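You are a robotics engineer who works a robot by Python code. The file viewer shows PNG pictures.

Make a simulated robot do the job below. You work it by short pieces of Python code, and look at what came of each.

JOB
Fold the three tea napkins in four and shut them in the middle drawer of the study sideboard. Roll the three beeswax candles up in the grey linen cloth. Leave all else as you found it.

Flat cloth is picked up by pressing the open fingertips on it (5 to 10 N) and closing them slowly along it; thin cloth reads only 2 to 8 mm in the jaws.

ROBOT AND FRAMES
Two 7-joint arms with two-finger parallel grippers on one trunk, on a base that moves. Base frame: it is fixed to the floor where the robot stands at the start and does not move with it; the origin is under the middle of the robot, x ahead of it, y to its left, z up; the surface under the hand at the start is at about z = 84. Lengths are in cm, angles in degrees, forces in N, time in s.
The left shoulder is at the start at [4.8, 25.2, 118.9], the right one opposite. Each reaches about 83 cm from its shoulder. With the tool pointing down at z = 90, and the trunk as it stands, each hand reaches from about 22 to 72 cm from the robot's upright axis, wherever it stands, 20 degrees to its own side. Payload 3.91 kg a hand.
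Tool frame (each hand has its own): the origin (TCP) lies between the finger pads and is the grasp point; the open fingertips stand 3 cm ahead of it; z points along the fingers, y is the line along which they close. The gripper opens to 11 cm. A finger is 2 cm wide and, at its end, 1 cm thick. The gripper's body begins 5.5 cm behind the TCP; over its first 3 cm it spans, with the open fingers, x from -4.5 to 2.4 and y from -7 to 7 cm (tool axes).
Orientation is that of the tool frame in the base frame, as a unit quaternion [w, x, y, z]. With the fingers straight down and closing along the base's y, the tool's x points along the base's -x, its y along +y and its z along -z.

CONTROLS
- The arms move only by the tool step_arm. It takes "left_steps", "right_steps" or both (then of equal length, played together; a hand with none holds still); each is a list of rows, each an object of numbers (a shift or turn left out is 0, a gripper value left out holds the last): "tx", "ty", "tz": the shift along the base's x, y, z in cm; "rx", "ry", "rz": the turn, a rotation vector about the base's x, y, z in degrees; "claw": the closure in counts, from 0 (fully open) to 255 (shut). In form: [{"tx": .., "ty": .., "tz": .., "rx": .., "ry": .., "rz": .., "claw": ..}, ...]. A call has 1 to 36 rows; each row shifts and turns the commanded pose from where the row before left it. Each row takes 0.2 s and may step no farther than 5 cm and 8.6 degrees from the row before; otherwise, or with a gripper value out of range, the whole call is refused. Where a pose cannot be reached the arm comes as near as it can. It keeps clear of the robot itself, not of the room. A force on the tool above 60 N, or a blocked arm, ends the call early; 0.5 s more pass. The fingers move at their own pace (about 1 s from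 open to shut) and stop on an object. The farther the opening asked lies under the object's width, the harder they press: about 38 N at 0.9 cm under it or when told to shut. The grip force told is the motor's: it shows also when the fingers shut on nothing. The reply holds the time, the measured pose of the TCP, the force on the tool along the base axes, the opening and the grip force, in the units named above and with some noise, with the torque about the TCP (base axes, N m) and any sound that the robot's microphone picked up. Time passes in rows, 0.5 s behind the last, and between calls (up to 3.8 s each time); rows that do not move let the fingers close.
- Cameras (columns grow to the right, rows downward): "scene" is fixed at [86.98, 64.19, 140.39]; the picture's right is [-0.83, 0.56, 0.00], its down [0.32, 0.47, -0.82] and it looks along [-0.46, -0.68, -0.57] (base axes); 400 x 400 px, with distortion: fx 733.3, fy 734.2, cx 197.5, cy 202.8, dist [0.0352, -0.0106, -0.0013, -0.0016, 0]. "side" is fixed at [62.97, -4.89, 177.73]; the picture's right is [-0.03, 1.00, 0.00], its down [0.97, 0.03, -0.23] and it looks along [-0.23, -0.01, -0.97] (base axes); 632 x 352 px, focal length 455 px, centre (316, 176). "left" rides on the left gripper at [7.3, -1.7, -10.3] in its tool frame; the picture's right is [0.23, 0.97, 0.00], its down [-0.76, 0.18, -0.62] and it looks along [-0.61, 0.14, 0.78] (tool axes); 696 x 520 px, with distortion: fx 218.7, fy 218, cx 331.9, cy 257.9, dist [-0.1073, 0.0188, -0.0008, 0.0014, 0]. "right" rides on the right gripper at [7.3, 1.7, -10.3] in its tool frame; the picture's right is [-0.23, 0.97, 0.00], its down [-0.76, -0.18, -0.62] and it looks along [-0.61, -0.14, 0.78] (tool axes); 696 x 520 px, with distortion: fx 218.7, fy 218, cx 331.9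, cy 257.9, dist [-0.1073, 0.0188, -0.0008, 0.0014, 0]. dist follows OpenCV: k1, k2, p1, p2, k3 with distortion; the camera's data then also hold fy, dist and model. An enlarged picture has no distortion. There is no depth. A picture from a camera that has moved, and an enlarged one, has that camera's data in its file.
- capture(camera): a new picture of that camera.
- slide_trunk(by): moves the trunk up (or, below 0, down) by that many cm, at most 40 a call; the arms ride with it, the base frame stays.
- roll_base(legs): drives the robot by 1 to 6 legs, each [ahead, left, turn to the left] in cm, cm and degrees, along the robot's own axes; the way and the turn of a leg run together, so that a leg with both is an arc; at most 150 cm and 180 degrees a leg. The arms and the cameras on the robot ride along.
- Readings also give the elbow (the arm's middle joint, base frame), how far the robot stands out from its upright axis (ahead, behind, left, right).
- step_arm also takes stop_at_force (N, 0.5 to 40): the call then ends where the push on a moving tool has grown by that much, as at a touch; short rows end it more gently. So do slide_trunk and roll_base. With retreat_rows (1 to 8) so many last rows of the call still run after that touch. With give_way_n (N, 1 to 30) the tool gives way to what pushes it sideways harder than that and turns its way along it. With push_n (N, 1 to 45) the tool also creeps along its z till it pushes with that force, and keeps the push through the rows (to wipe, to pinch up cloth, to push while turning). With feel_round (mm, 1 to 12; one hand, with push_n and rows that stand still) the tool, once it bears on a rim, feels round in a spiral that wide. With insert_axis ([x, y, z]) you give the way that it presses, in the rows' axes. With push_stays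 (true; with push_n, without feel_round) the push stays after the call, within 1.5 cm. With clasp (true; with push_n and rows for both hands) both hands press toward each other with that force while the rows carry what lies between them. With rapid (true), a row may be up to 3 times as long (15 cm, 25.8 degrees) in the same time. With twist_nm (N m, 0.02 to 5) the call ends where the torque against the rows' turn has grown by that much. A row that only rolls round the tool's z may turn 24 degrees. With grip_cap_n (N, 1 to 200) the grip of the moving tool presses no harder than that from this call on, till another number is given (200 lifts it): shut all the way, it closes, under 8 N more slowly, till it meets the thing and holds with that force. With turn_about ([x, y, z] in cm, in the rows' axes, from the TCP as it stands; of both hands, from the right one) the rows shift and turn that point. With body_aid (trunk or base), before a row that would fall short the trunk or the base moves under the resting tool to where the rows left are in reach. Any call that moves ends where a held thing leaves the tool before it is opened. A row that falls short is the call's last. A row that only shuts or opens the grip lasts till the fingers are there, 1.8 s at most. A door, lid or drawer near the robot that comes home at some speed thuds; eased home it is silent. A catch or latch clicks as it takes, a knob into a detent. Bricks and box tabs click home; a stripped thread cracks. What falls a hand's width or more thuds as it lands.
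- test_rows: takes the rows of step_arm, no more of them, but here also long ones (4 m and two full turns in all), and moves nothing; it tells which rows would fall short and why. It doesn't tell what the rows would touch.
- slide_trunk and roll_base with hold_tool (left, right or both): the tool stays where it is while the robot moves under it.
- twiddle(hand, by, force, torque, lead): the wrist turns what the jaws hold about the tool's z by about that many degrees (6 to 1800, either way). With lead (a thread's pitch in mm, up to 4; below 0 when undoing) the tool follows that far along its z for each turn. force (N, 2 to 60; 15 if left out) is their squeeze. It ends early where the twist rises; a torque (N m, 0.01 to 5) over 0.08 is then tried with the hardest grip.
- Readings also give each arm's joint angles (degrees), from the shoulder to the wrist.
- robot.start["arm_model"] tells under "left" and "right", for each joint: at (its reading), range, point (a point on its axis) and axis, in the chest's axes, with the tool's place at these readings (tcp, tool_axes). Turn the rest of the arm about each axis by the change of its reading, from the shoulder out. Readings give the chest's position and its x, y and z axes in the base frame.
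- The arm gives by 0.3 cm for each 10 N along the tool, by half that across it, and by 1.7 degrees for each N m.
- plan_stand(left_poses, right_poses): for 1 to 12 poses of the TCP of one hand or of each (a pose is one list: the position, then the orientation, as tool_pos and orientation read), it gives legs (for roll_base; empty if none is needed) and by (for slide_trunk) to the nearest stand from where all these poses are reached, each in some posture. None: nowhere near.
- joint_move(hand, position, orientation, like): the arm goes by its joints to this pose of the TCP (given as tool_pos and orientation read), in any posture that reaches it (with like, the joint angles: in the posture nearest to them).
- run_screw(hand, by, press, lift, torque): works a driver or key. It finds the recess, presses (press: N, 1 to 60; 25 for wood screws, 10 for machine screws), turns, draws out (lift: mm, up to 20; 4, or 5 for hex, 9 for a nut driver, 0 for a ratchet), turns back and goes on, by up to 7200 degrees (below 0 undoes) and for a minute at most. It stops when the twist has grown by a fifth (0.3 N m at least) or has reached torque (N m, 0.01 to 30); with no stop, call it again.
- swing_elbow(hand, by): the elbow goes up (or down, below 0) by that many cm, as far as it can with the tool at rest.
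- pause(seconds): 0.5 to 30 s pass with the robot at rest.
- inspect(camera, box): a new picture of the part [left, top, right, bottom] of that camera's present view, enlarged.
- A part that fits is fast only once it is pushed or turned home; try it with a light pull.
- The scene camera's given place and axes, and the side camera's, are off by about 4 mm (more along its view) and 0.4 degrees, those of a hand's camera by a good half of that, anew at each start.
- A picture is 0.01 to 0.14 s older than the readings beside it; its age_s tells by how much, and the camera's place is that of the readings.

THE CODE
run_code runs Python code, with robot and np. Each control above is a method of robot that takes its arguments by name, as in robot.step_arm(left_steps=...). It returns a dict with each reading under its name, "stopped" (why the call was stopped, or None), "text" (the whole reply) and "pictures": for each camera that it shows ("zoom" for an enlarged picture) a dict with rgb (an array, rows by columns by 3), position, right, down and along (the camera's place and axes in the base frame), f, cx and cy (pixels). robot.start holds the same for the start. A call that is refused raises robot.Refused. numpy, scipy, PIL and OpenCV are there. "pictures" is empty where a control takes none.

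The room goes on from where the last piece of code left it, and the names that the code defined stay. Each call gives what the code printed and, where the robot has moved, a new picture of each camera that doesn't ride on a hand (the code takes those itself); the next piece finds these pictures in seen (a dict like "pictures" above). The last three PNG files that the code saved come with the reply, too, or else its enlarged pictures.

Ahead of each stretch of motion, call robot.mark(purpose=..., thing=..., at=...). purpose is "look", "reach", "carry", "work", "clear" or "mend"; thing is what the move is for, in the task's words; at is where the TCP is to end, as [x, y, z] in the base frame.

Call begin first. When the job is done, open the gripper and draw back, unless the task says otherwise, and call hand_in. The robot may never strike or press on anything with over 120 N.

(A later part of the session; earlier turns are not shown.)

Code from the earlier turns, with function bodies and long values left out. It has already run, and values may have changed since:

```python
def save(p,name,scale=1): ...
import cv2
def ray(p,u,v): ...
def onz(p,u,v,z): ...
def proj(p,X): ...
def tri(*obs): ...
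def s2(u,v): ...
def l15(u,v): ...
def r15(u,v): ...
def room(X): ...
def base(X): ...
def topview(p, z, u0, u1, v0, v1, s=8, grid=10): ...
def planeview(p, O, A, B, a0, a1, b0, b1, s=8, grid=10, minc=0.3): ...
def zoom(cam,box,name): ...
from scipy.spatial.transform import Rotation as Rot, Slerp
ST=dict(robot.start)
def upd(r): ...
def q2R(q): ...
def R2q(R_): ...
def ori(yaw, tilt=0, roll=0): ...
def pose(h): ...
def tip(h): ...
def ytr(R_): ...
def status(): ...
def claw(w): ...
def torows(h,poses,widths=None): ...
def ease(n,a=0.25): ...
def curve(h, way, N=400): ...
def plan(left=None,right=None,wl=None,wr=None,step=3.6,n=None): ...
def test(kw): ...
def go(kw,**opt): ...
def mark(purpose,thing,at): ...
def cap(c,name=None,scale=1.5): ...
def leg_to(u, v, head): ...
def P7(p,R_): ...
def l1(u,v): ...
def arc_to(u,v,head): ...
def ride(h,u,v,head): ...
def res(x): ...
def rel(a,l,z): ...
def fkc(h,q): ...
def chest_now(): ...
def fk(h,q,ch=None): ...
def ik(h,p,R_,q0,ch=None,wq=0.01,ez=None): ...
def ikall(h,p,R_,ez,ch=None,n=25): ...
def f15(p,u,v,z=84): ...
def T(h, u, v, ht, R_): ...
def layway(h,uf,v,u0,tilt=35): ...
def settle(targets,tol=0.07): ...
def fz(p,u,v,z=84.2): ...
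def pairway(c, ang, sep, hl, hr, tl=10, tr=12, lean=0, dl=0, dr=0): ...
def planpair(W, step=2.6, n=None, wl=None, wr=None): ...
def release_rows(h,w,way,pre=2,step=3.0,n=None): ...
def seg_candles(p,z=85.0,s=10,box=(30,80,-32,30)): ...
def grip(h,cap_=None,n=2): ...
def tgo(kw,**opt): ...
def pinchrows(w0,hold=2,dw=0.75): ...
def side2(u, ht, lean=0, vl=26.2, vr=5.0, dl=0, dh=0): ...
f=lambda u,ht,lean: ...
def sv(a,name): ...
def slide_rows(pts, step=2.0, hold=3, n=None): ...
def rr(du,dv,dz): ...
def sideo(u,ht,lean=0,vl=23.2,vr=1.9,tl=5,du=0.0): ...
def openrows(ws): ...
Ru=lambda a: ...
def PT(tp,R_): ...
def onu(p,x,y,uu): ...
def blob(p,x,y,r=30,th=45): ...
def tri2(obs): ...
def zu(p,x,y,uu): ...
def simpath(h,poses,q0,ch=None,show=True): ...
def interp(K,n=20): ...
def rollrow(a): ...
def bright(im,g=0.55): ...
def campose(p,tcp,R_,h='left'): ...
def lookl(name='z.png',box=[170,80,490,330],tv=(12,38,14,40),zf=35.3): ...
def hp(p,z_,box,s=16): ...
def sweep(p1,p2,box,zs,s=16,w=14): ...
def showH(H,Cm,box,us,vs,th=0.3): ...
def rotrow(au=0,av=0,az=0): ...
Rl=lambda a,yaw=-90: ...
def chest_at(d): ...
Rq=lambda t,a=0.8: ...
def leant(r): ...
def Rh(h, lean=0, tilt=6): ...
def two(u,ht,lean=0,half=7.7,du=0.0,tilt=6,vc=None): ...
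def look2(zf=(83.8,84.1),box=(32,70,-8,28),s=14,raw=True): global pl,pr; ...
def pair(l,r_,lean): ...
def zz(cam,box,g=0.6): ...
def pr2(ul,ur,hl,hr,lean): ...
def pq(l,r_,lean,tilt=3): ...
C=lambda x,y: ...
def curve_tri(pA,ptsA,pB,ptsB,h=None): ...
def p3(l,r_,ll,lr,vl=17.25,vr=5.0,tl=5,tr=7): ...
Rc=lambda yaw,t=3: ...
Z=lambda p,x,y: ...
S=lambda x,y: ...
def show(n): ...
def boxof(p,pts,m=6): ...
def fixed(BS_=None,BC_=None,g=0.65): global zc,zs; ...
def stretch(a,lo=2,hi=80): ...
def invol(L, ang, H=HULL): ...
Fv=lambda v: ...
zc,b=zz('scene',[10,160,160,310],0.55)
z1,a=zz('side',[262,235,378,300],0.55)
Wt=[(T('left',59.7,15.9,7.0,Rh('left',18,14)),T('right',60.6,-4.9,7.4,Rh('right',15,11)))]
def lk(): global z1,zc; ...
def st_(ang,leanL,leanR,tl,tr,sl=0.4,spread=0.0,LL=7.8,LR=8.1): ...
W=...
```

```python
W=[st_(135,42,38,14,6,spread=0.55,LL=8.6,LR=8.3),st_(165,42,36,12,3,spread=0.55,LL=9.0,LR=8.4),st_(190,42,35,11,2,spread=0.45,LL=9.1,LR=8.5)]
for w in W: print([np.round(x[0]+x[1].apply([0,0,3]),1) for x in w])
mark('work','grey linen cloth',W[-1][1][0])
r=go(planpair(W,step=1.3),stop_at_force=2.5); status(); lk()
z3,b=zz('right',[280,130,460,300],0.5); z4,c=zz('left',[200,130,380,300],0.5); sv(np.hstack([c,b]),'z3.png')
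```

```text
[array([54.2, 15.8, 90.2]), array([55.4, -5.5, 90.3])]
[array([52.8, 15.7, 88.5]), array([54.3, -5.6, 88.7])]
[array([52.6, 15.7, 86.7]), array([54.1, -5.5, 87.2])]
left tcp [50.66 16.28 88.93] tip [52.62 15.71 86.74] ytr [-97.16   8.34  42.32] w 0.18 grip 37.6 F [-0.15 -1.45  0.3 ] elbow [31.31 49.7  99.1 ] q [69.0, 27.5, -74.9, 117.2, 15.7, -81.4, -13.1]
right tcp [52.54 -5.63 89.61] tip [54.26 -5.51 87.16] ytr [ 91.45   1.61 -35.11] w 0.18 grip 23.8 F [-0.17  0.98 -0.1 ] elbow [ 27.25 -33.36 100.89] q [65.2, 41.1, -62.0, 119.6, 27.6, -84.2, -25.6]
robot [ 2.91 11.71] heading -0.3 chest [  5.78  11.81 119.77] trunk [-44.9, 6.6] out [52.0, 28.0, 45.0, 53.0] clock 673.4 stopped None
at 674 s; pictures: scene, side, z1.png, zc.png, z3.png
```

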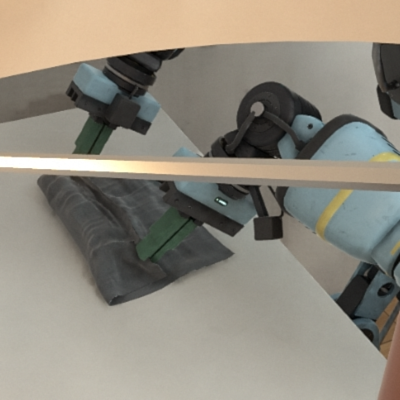

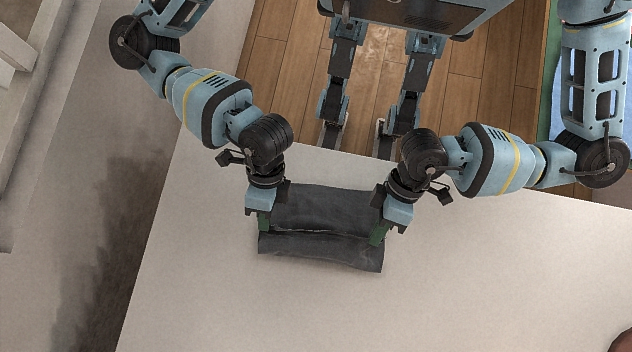

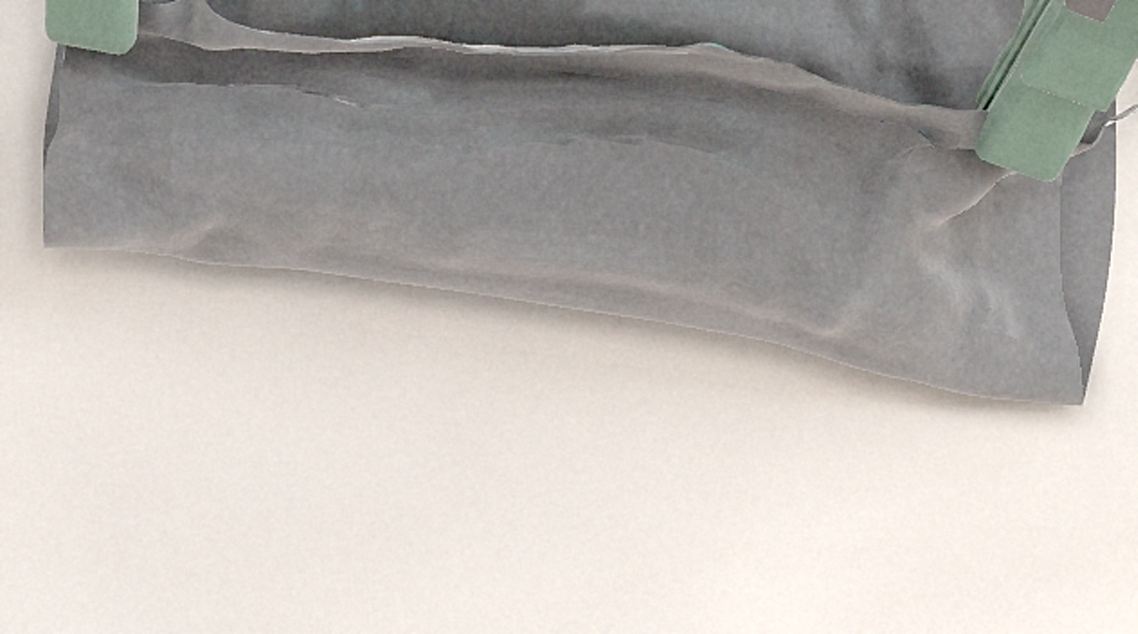

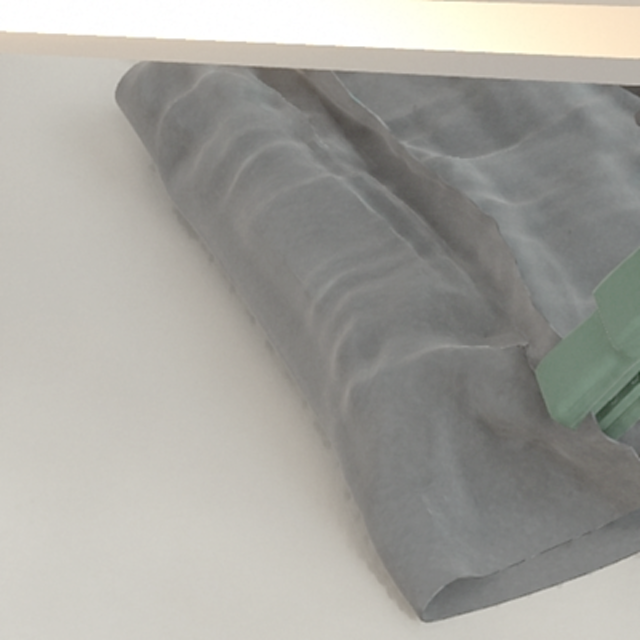

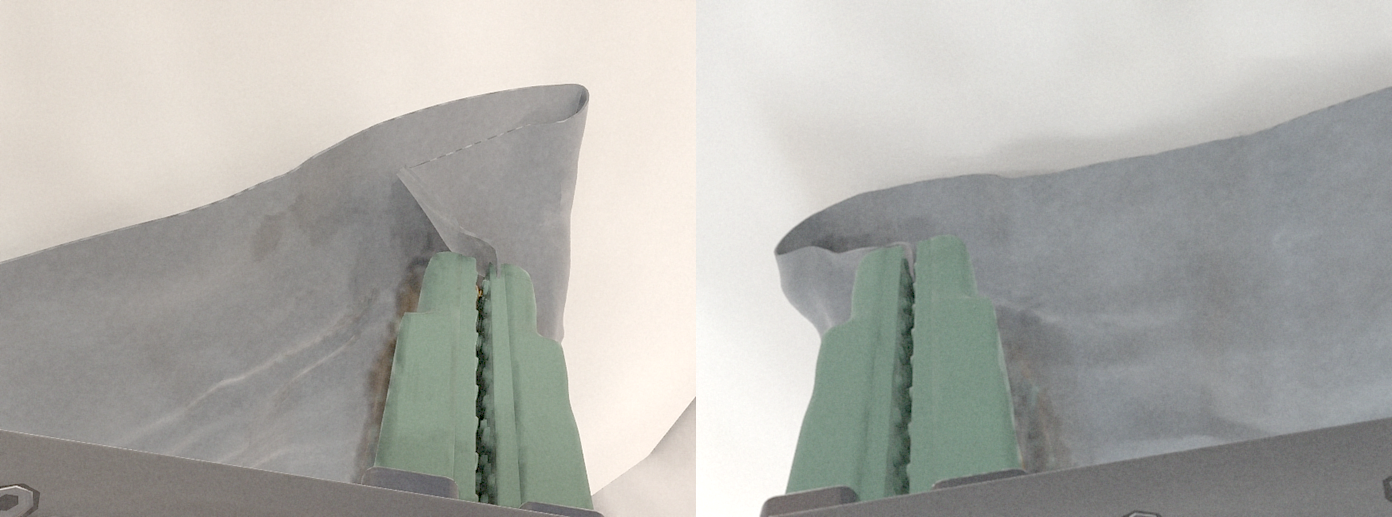

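```python
W=[st_(212,44,37,9,1,spread=0.1,LL=9.2,LR=8.6)]
for w in W: print([np.round(x[0]+x[1].apply([0,0,3]),1) for x in w])
mark('work','grey linen cloth',W[-1][1][0])
r=go(planpair(W,step=0.7,n=4)); 
tl,tr_=tip('left'),tip('right')
W=[(PT(tl+[-0.5,0,0.1],Rh('left',44,9)),PT(tr_+[-0.5,0,0.1],Rh('right',36,1))),
   (PT(tl+[-2.4,0.1,0.5],Rh('left',38,9)),PT(tr_+[-2.6,0,0.3],Rh('right',30,1))),
   (PT(tl+[-4.2,0,2.0],Rh('left',26,7)),PT(tr_+[-4.6,0,1.8],Rh('right',20,1))),
   (PT(tl+[-6.0,-1,5.5],Rh('left',10,5)),PT(tr_+[-6.2,0,5.2],Rh('right',8,2)))]
for h,j in(('left',0),('right',1)):
    o=simpath(h,[w[j] for w in W],ST[h+'_joint angles'],show=False); print(h,[el.round(1) for q,e,el in o])
kw=planpair(W,step=1.8,n=10)
for h in('left','right'):
    kw[h+'_steps']=[dict(claw=claw(1.3)),dict(claw=claw(2.0))]+kw[h+'_steps']
    for i,row in enumerate(kw[h+'_steps'][2:]): row['claw']=claw(2.0 if i<6 else 3.0)
mark('clear','grey linen cloth',W[-1][1][0])
r=tgo(kw); status(); lk()
look2(box=(38,66,-12,22),s=20,raw=False)
```

```text
[array([53. , 15.6, 85.5]), array([54.5, -5.3, 86.1])]
left [array([31. , 49.1, 98.3]), array([31.3, 49.1, 98.7]), array([ 33.4,  47.9, 100.7]), array([ 36. ,  45. , 103.2])]
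right [array([ 27.1, -32.9, 100.2]), array([ 27.6, -33.1, 101. ]), array([ 29.3, -33.1, 103.1]), array([ 31.2, -32.3, 105. ])]
left tcp [46.45 14.95 93.91] tip [46.97 14.7  90.97] ytr [-90.89   4.6   10.07] w 3.07 grip 0.0 F [ 0.27 -0.36 -0.3 ] elbow [ 35.9   44.96 102.91] q [78.9, 18.5, -66.2, 110.5, 55.0, -104.2, -12.3]
right tcp [47.77 -5.35 94.25] tip [48.21 -5.25 91.28] ytr [90.18  1.95 -8.38] w 3.0 grip 0.1 F [ 0.02 -0.1  -0.1 ] elbow [ 30.98 -32.17 104.41] q [75.8, 38.5, -58.4, 117.0, 61.5, -103.0, -24.7]
robot [ 2.92 11.7 ] heading -0.3 chest [  5.77  11.82 119.76] trunk [-44.9, 6.6] out [50.0, 28.0, 40.0, 52.0] clock 678.2 stopped None
at 678 s; pictures: scene, side, z1.png, zc.png, tv.png
```

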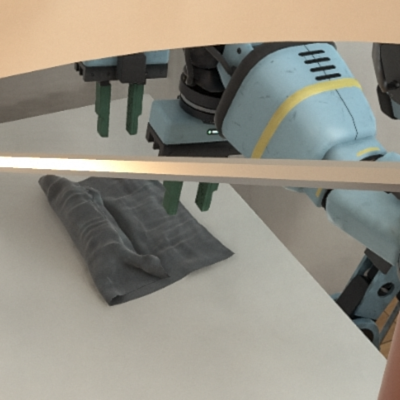

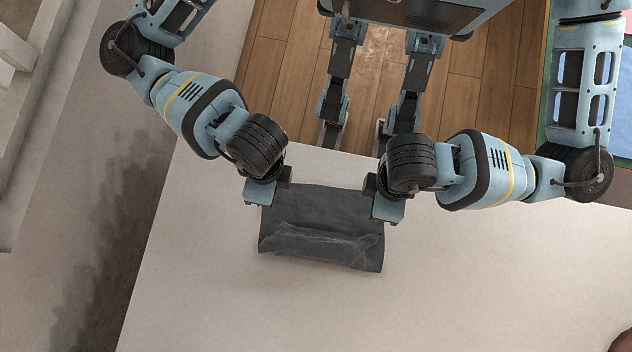

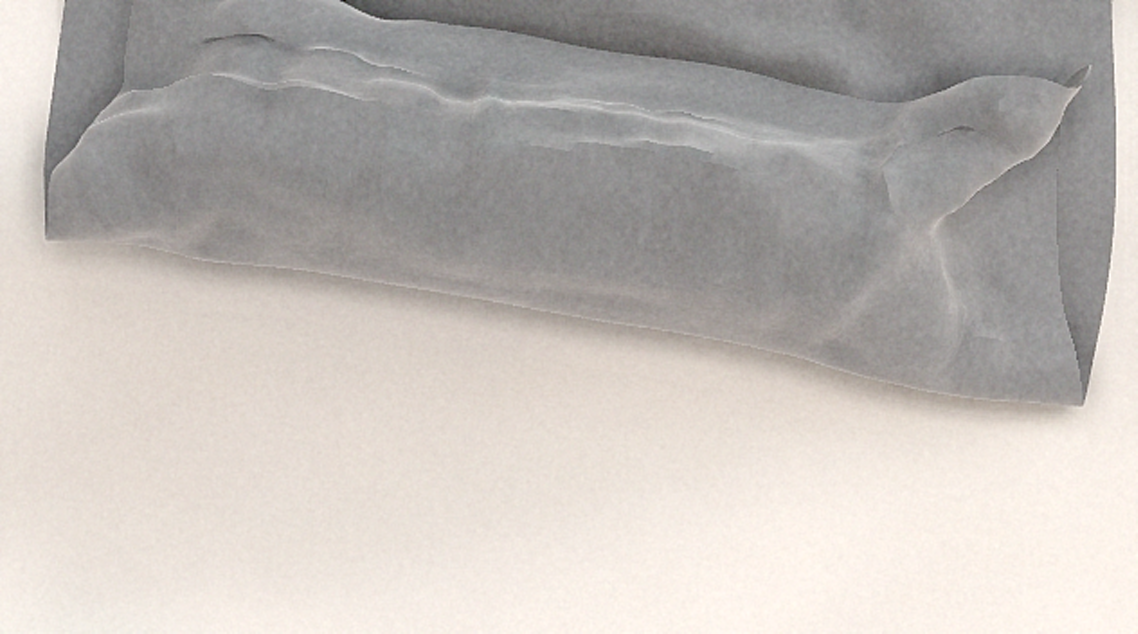

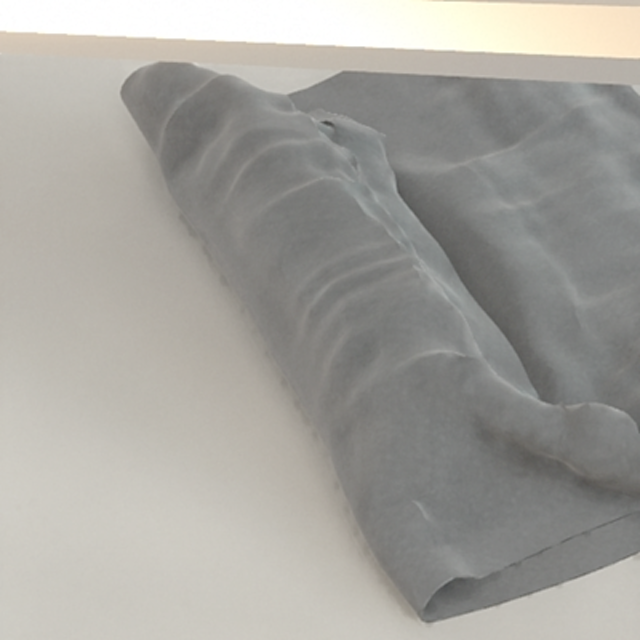

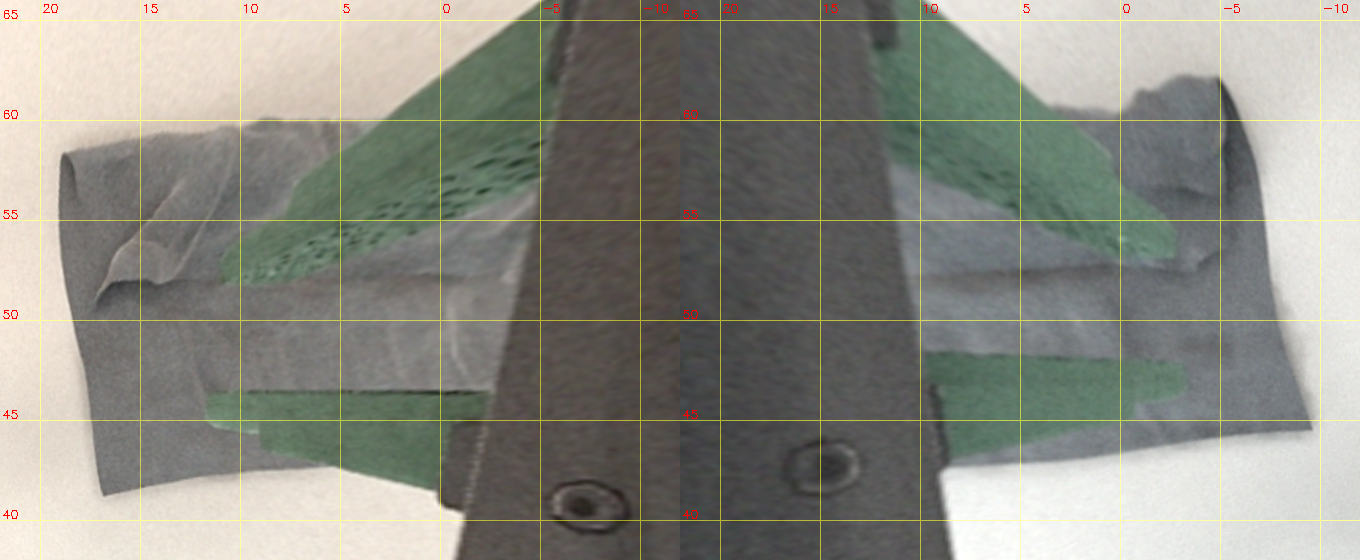

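```python
z1,a=zz('side',[245,165,395,285],0.55)
tv=topview(z1,84.1,39,64,-12,22,s=28,grid=2); sv(bright(tv,0.55),'tv.png')
pl=cap('left'); pr=cap('right')
bl=boxof(pl,[(39,20,83.8),(39,9,83.8),(62,20,83.8),(62,9,83.8)],0); br=boxof(pr,[(41,-11,84),(41,0,84),(64,-11,84),(64,0,84)],0)
zl,a=zz('left',bl,0.5); zr,b=zz('right',br,0.5); sv(np.hstack([a,b]),'z3.png')
sv(np.hstack([bright(topview(zl,83.8,39,63,7,21,s=32,grid=1),0.6),bright(topview(zr,84.1,39,63,-12,2,s=32,grid=1),0.6)]),'tv2.png')
```

```text
at 678 s; pictures: tv.png, z3.png, tv2.png
```

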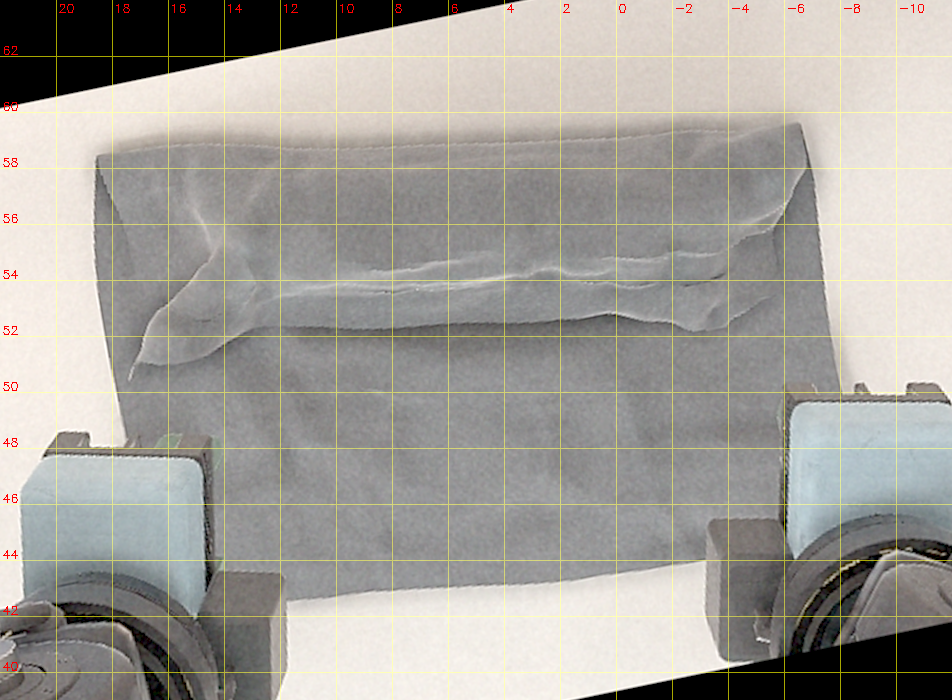

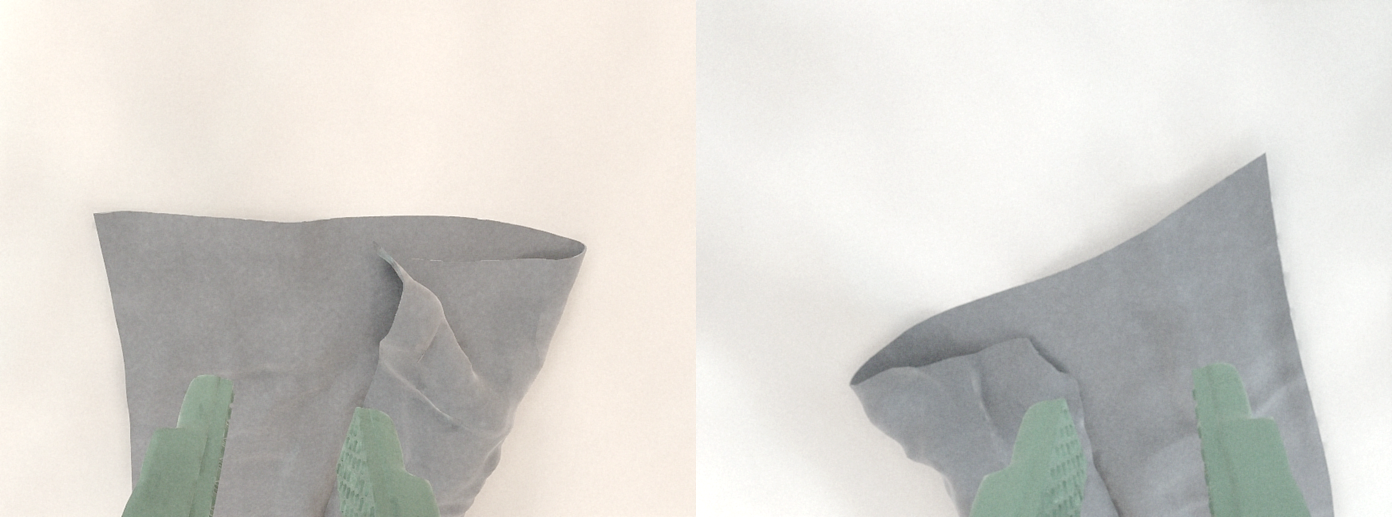

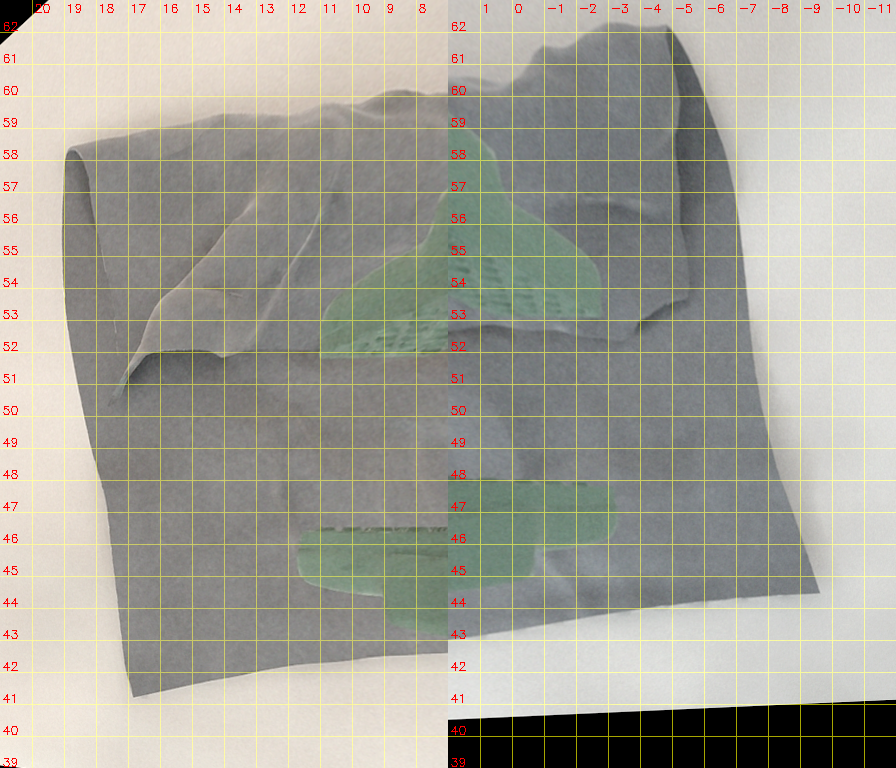

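```python
def Ry(h,lean,tilt,dy): return Rot.from_euler('z',dy,degrees=True)*Rh(h,lean,tilt)
RL=Ry('left',0,2,7); RR=Ry('right',0,2,6)
W=[(T('left',44.6,14.1,2.6,Ry('left',2,2.5,6)),T('right',46.8,-6.1,2.6,Ry('right',2,2,5))),(T('left',44.3,13.95,0.4,RL),T('right',46.7,-6.2,0.4,RR))]
mark('reach','grey linen cloth',W[-1][1][0])
r=tgo(planpair(W,step=2.0,wl=3.0,wr=3.0))
r=go(dict(left_steps=[dict(tx=0.)]*4,right_steps=[dict(tx=0.)]*4),push_n=8); status()
def tq(): 
    for h in('left','right'): print(h,'torque(room)',np.round(room(np.array(ST[h+'_wrist_torque'])),2))
tq()
z3,b=zz('right',[260,150,420,290],0.5); z4,c=zz('left',[240,150,400,290],0.5); sv(np.hstack([c,b]),'z3.png')
```

```text
left tcp [44.27 13.99 86.69] tip [44.29 13.89 83.69] ytr [-83.04   1.94   0.21] w 3.07 grip 0.1 F [0.5 0.6 9.7] elbow [ 35.47  43.97 101.91] q [77.8, 17.2, -75.1, 102.2, 59.8, -97.8, -4.7]
right tcp [46.67 -6.3  87.13] tip [46.66 -6.21 84.13] ytr [95.9   1.78  0.06] w 2.96 grip 0.0 F [-1.05 -1.51  9.7 ] elbow [ 29.55 -32.13 102.31] q [70.7, 38.7, -62.1, 109.5, 62.4, -98.3, -35.3]
robot [ 2.91 11.71] heading -0.3 chest [  5.65  11.85 119.78] trunk [-44.9, 6.6] out [50.0, 28.0, 39.0, 51.0] clock 680.8 stopped None
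left torque(room) [ 0.1   0.14 -0.02]
right torque(room) [-0.04 -0.1  -0.01]
at 681 s; pictures: scene, side, z3.png
```

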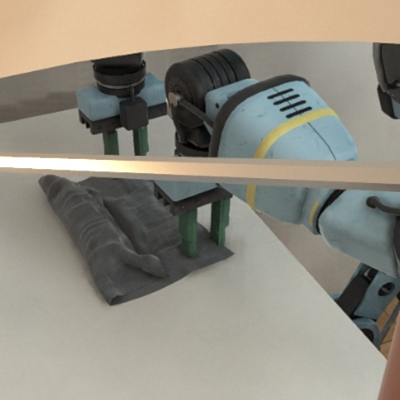

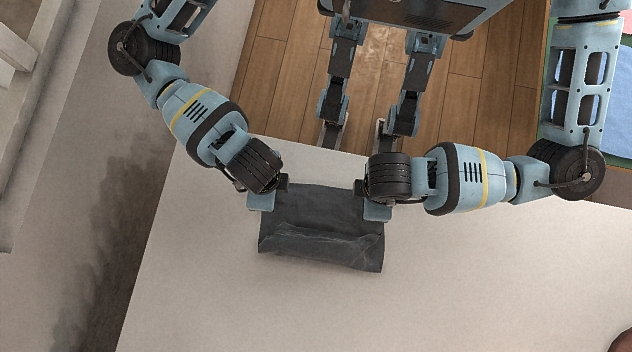

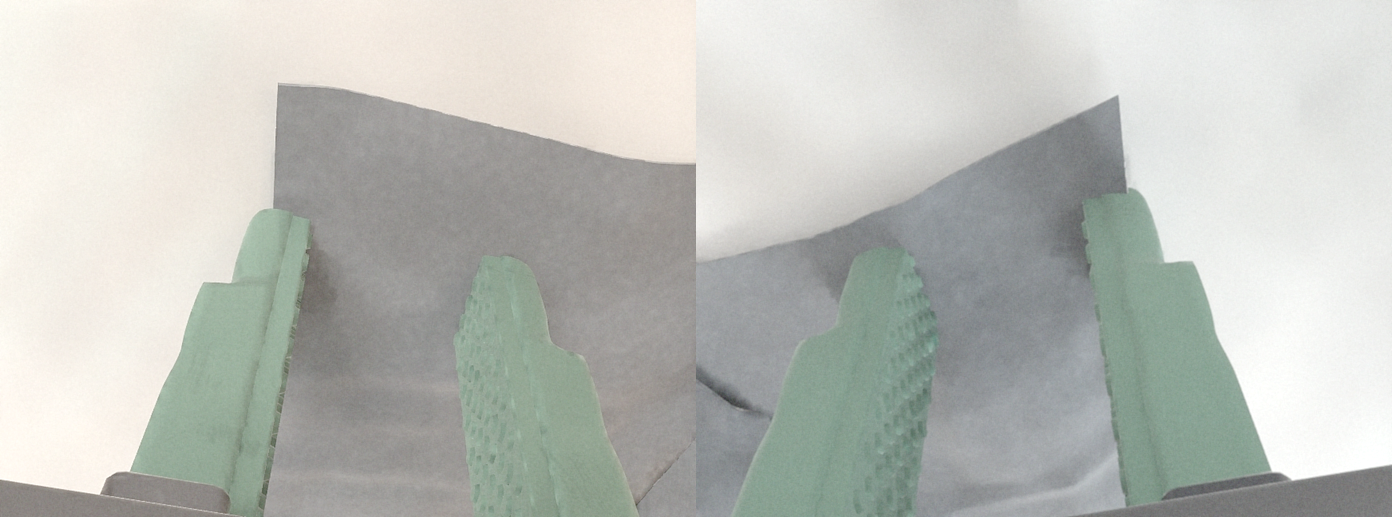

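```python
r=go(dict(left_steps=[rotrow(0,0.45,0),dict(tx=0.),dict(tx=0.)],right_steps=[rotrow(0,-0.35,0),dict(tx=0.),dict(tx=0.)]),push_n=8); status(); tq()
```

```text
left tcp [44.29 14.   86.69] tip [44.29 13.89 83.69] ytr [-82.96   2.03  -0.19] w 3.07 grip 0.1 F [-0.52  1.23  9.2 ] elbow [ 35.47  43.97 101.91] q [77.8, 17.2, -74.8, 102.0, 60.2, -97.8, -4.9]
right tcp [46.66 -6.29 87.13] tip [46.66 -6.21 84.13] ytr [95.91  1.63 -0.1 ] w 3.0 grip 0.1 F [-0.18 -1.25  6.  ] elbow [ 29.55 -32.13 102.31] q [70.7, 38.7, -62.2, 109.7, 62.2, -98.4, -35.1]
robot [ 2.91 11.71] heading -0.3 chest [  5.68  11.84 119.76] trunk [-44.9, 6.6] out [50.0, 28.0, 39.0, 51.0] clock 681.6 stopped None
left torque(room) [ 0.16 -0.04  0.01]
right torque(room) [-0.02 -0.    0.01]
at 682 s; pictures: scene, side
```

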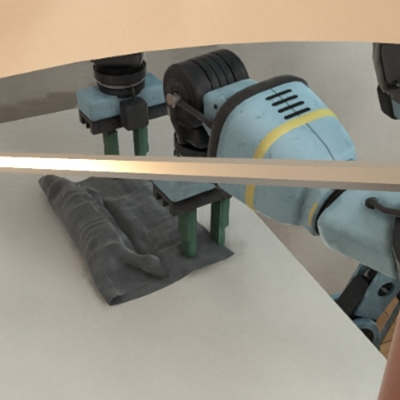

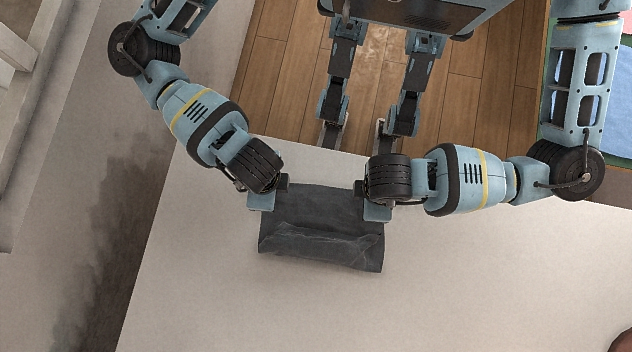

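```python
r=go(dict(left_steps=pinchrows(3.0,2,0.55),right_steps=pinchrows(3.0,2,0.55)),push_n=8); status()
z3,b=zz('right',[230,130,430,290],0.5); z4,c=zz('left',[230,130,430,290],0.5); sv(np.hstack([c,b]),'z3.png')
z1,a=zz('side',[245,165,395,285],0.55)
tv=topview(z1,84.1,39,64,-12,22,s=28,grid=2); sv(bright(tv,0.55),'tv.png')
```

```text
left tcp [44.25 13.91 86.69] tip [44.25 13.8  83.69] ytr [-83.03   2.11  -0.27] w 0.18 grip 23.2 F [ 0.64 -0.19  7.7 ] elbow [ 35.47  43.97 101.91] q [77.7, 17.1, -74.8, 102.0, 60.2, -97.9, -4.9]
right tcp [46.61 -6.23 87.14] tip [46.62 -6.13 84.14] ytr [96.07  1.96 -0.42] w 0.18 grip 32.4 F [-0.6  0.5  8. ] elbow [ 29.48 -32.27 102.28] q [70.5, 38.9, -62.0, 110.0, 62.1, -98.0, -35.2]
robot [ 2.92 11.7 ] heading -0.3 chest [  5.68  11.84 119.76] trunk [-44.9, 6.6] out [50.0, 28.0, 38.0, 52.0] clock 689.8 stopped None
at 690 s; pictures: scene, side, z3.png, tv.png
```

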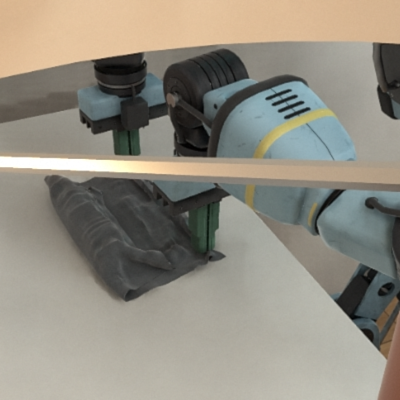

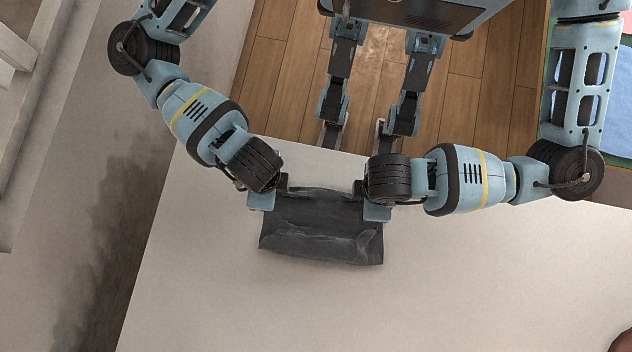

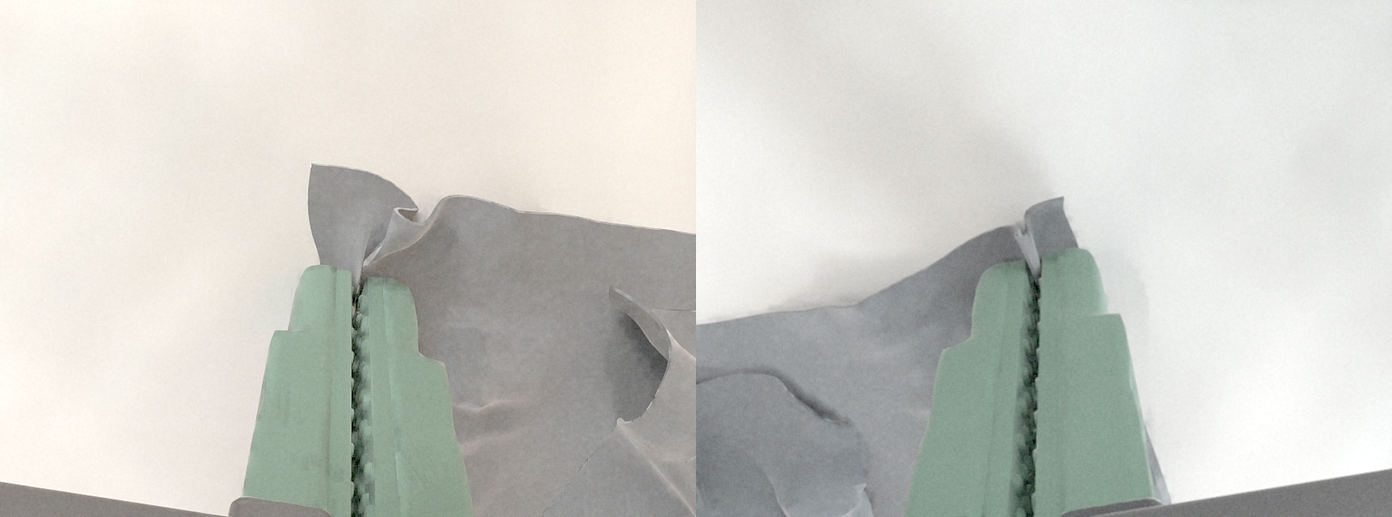

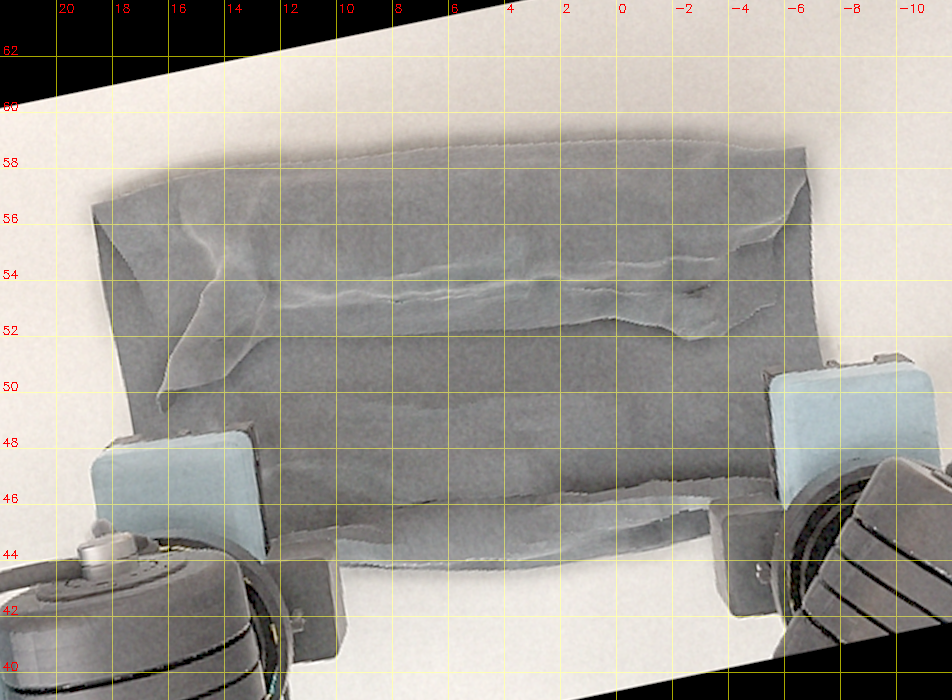

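```python
W=[(T('left',43.9,13.9,0.8,Ry('left',0,3,6.5)),T('right',46.2,-6.15,0.8,Ry('right',0,2,6))),
   (T('left',40.4,14.3,1.3,Ry('left',0,4,3)),T('right',41.4,-5.85,1.3,Ry('right',0,2,3)))]
for h,j in(('left',0),('right',1)):
    o=simpath(h,[w[j] for w in W],ST[h+'_joint angles'],show=False); print(h,[el.round(1) for q,e,el in o])
mark('work','grey linen cloth',W[-1][1][0])
r=tgo(planpair(W,step=1.0)); status()
z3,b=zz('right',[150,130,430,330],0.5); z4,c=zz('left',[230,130,510,330],0.5); sv(np.hstack([c,b]),'z3.png')
z1,a=zz('side',[245,145,395,275],0.55)
tv=topview(z1,84.1,35,60,-12,22,s=28,grid=2); sv(bright(tv,0.55),'tv.png')
zc,b=zz('scene',[50,150,250,310],0.55); sv(cv2.resize(b.astype(np.uint8),None,fx=2,fy=2,interpolation=cv2.INTER_CUBIC),'zc.png')
```

```text
left [array([ 35.4,  44.4, 101.9]), array([ 34.6,  45.6, 101.2])]
right [array([ 29.5, -32.5, 102.7]), array([ 28. , -34. , 102.7])]
left tcp [40.45 14.52 87.53] tip [40.45 14.33 84.54] ytr [-86.69   3.74  -0.1 ] w 0.18 grip 23.4 F [ 0.24 -1.38 -0.1 ] elbow [ 34.67  45.64 101.19] q [76.0, 20.1, -75.0, 111.7, 60.0, -98.8, -2.8]
right tcp [41.48 -6.03 87.92] tip [41.45 -5.91 84.92] ytr [92.81  2.33  0.39] w 0.18 grip 32.1 F [ 0.24  0.96 -0.1 ] elbow [ 27.63 -33.8  101.69] q [67.0, 42.0, -61.3, 121.1, 62.5, -100.5, -25.1]
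robot [ 2.92 11.7 ] heading -0.3 chest [  5.8   11.8  119.76] trunk [-44.9, 6.6] out [45.0, 28.0, 40.0, 53.0] clock 691.9 stopped None
at 692 s; pictures: scene, side, z3.png, tv.png, zc.png
```

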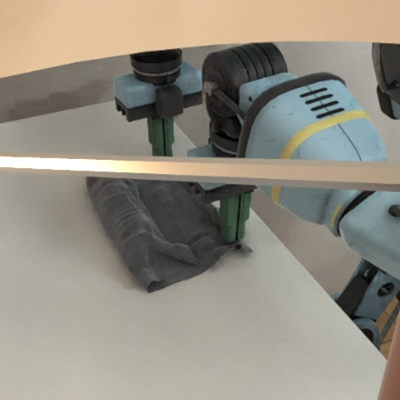

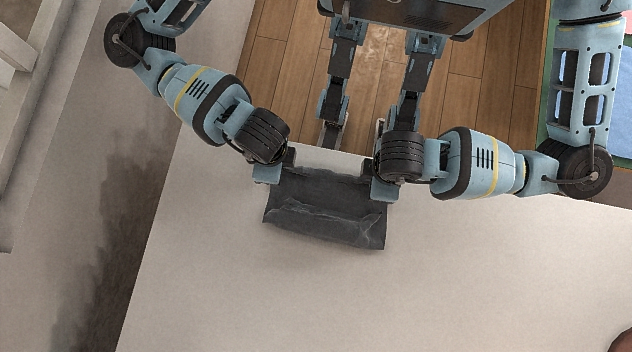

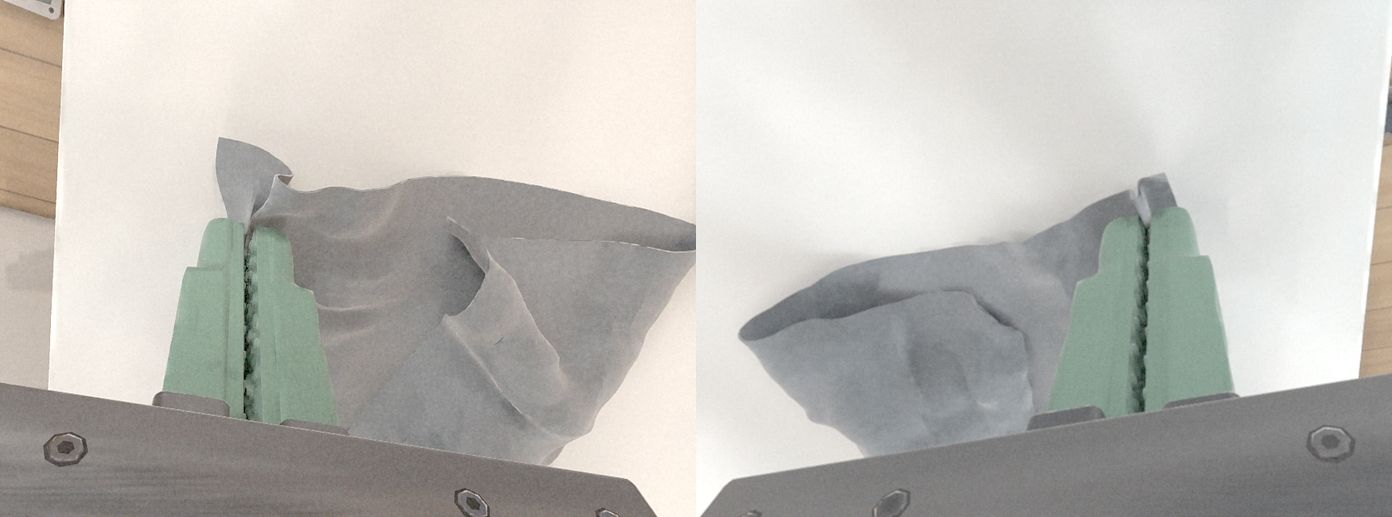

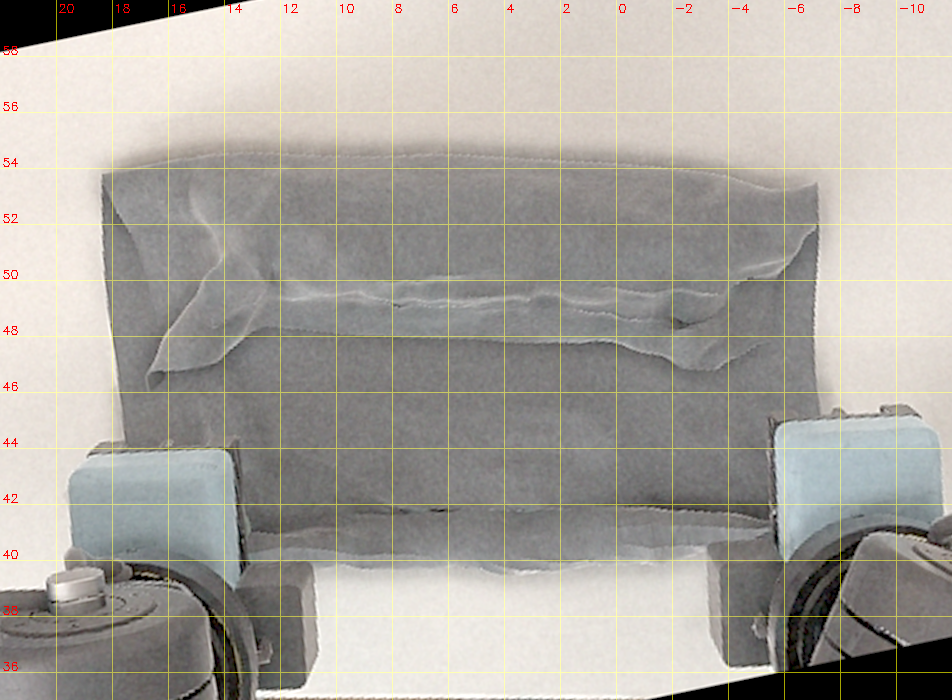

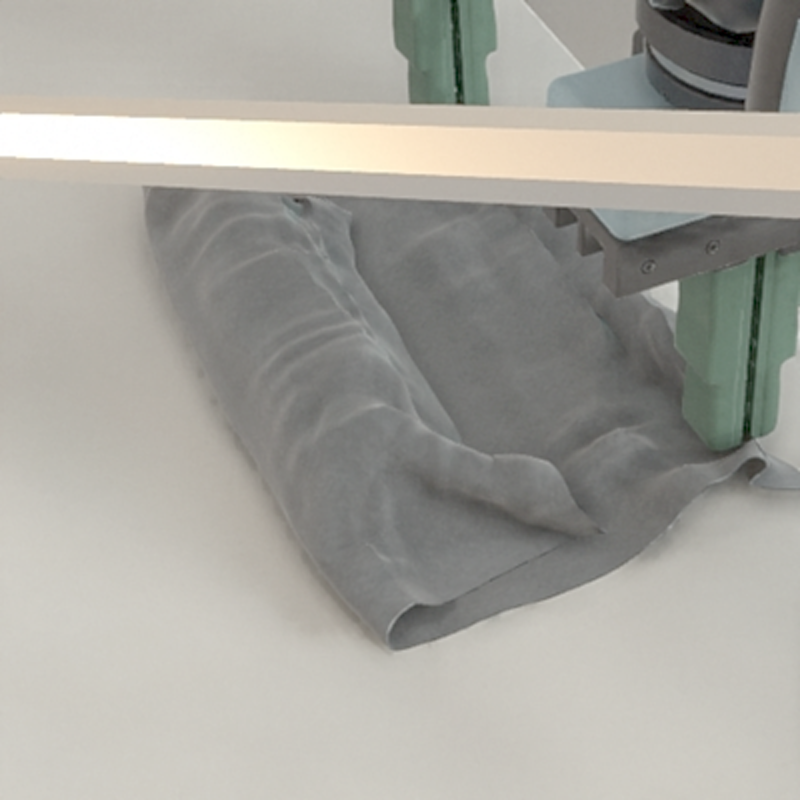

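```python
H2=np.array([(3.75,0),(4.6,0.9),(2.9,3.9),(1.5,3.9),(-0.25,0.95)])
F2=lambda v: 54.4+(v-13)*0.032
def tl_(ang,lean,sl,dy,tl=5,tr=2,LL=10.25,LR=8.75,vc=4.25,span=20.2):
    l=invol(LL-sl,ang,H2); r_=invol(LR-sl,ang,H2)
    ul,ur=F2(14.3)-l[0],F2(-5)-r_[0]
    dv=np.sqrt(span**2-(ul-ur)**2-(l[1]-r_[1])**2)
    return (T('left',ul,vc+dv/2,l[1],Ry('left',lean,tl,dy)),T('right',ur,vc-dv/2,r_[1],Ry('right',lean,tr,dy)))
W=[tl_(25,0,0.25,3),tl_(50,0,0.4,2),tl_(75,-3,0.45,1,tl=3,tr=4),tl_(100,-7,0.45,-1,tl=2,tr=5),tl_(125,-13,0.4,-2,tl=3,tr=5,vc=4.35),tl_(150,-20,0.3,-4,tl=5,tr=4,vc=4.45),tl_(180,-26,0.2,-5,tl=6,tr=3,vc=4.5),tl_(210,-28,0.1,-5,tl=7,tr=2,vc=4.5)]
for w in W: print([np.round(x[0]+x[1].apply([0,0,3]),1) for x in w])
for h,j in(('left',0),('right',1)):
    o=simpath(h,[w[j] for w in W],ST[h+'_joint angles'],show=False); print(h,[(list(el.round(0)),round(e,1)) for q,e,el in o])
print(robot.test_rows(**planpair(W,step=1.6))['text'][:300])
mark('work','grey linen cloth',W[4][1][0])
r=tgo(planpair(W[:5],step=1.6)); status()
def lk2():
    global z1,zc,z3,z4
    z3,b=zz('right',[200,130,480,330],0.5); z4,c=zz('left',[180,130,460,330],0.5); sv(np.hstack([c,b]),'z3.png')
    z1,a=zz('side',[245,175,395,285],0.55)
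    tv=topview(z1,84.1,42,63,-12,22,s=28,grid=2); sv(bright(tv,0.55),'tv.png')
    zc,b=zz('scene',[40,150,220,310],0.55); sv(cv2.resize(b.astype(np.uint8),None,fx=2,fy=2,interpolation=cv2.INTER_CUBIC),'zc.png')
lk2()
```

```text
[array([41.6, 14.3, 87.9]), array([42.4, -5.8, 87.6])]
[array([44.3, 14.3, 91.2]), array([44.7, -5.8, 90.4])]
[array([47.6, 14.3, 92.9]), array([47.4, -5.8, 91.8])]
[array([51.3, 14.3, 93. ]), array([50.5, -5.8, 91.9])]
[array([54.5, 14.4, 91.8]), array([53. , -5.7, 91. ])]
[array([56.1, 14.5, 90.2]), array([54.2, -5.6, 89.8])]
[array([56.9, 14.5, 87.6]), array([54.8, -5.5, 88. ])]
[array([56.5, 14.5, 85.6]), array([54.5, -5.5, 86.7])]
left [([np.float64(35.0), np.float64(46.0), np.float64(102.0)], np.float64(0.0)), ([np.float64(36.0), np.float64(45.0), np.float64(104.0)], np.float64(0.0)), ([np.float64(38.0), np.float64(43.0), np.float64(106.0)], np.float64(0.0)), ([np.float64(39.0), np.float64(41.0), np.float64(108.0)], np.float64(0.0)), ([np.float64(39.0), np.float64(38.0), np.float64(109.0)], np.float64(0.0)), ([np.float64(40.0), np.float64(35.0), np.float64(110.0)], np.float64(0.0)), ([np.float64(39.0), np.float64(30.0), np.float64(111.0)], np.float64(0.0)), ([np.float64(39.0), np.float64(27.0), np.float64(111.0)], np.float64(0.0))]
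right [([np.float64(29.0), np.float64(-33.0), np.float64(102.0)], np.float64(0.0)), ([np.float64(30.0), np.float64(-32.0), np.float64(103.0)], np.float64(0.0)), ([np.float64(31.0), np.float64(-31.0), np.float64(104.0)], np.float64(0.0)), ([np.float64(33.0), np.float64(-29.0), np.float64(105.0)], np.float64(0.0)), ([np.float64(35.0), np.float64(-27.0), np.float64(105.0)], np.float64(0.0)), ([np.float64(36.0), np.float64(-25.0), np.float64(107.0)], np.float64(0.0)), ([np.float64(37.0), np.float64(-23.0), np.float64(107.0)], np.float64(0.0)), ([np.float64(38.0), np.float64(-22.0), np.float64(107.0)], np.float64(0.0))]
every row is in reach
left tcp [55.18 14.59 94.79] tip [54.5  14.45 91.87] ytr [-91.45   3.2  -12.99] w 0.18 grip 22.8 F [ 0.51 -0.01 -0.1 ] elbow [ 39.96  39.38 110.71] q [95.0, 9.1, -73.4, 68.4, 82.8, -101.5, -33.7]
right tcp [53.66 -5.9  93.85] tip [52.99 -5.63 90.94] ytr [87.4   4.71 13.03] w 0.18 grip 31.7 F [-0.24 -0.35  0.  ] elbow [ 35.53 -28.55 108.8 ] q [88.5, 31.7, -67.2, 85.6, 83.5, -102.9, -36.9]
robot [ 2.91 11.71] heading -0.3 chest [  5.81  11.8  119.74] trunk [-44.9, 6.6] out [62.0, 28.0, 35.0, 48.0] clock 695.5 stopped None
at 695 s; pictures: scene, side, z3.png, tv.png, zc.png
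```

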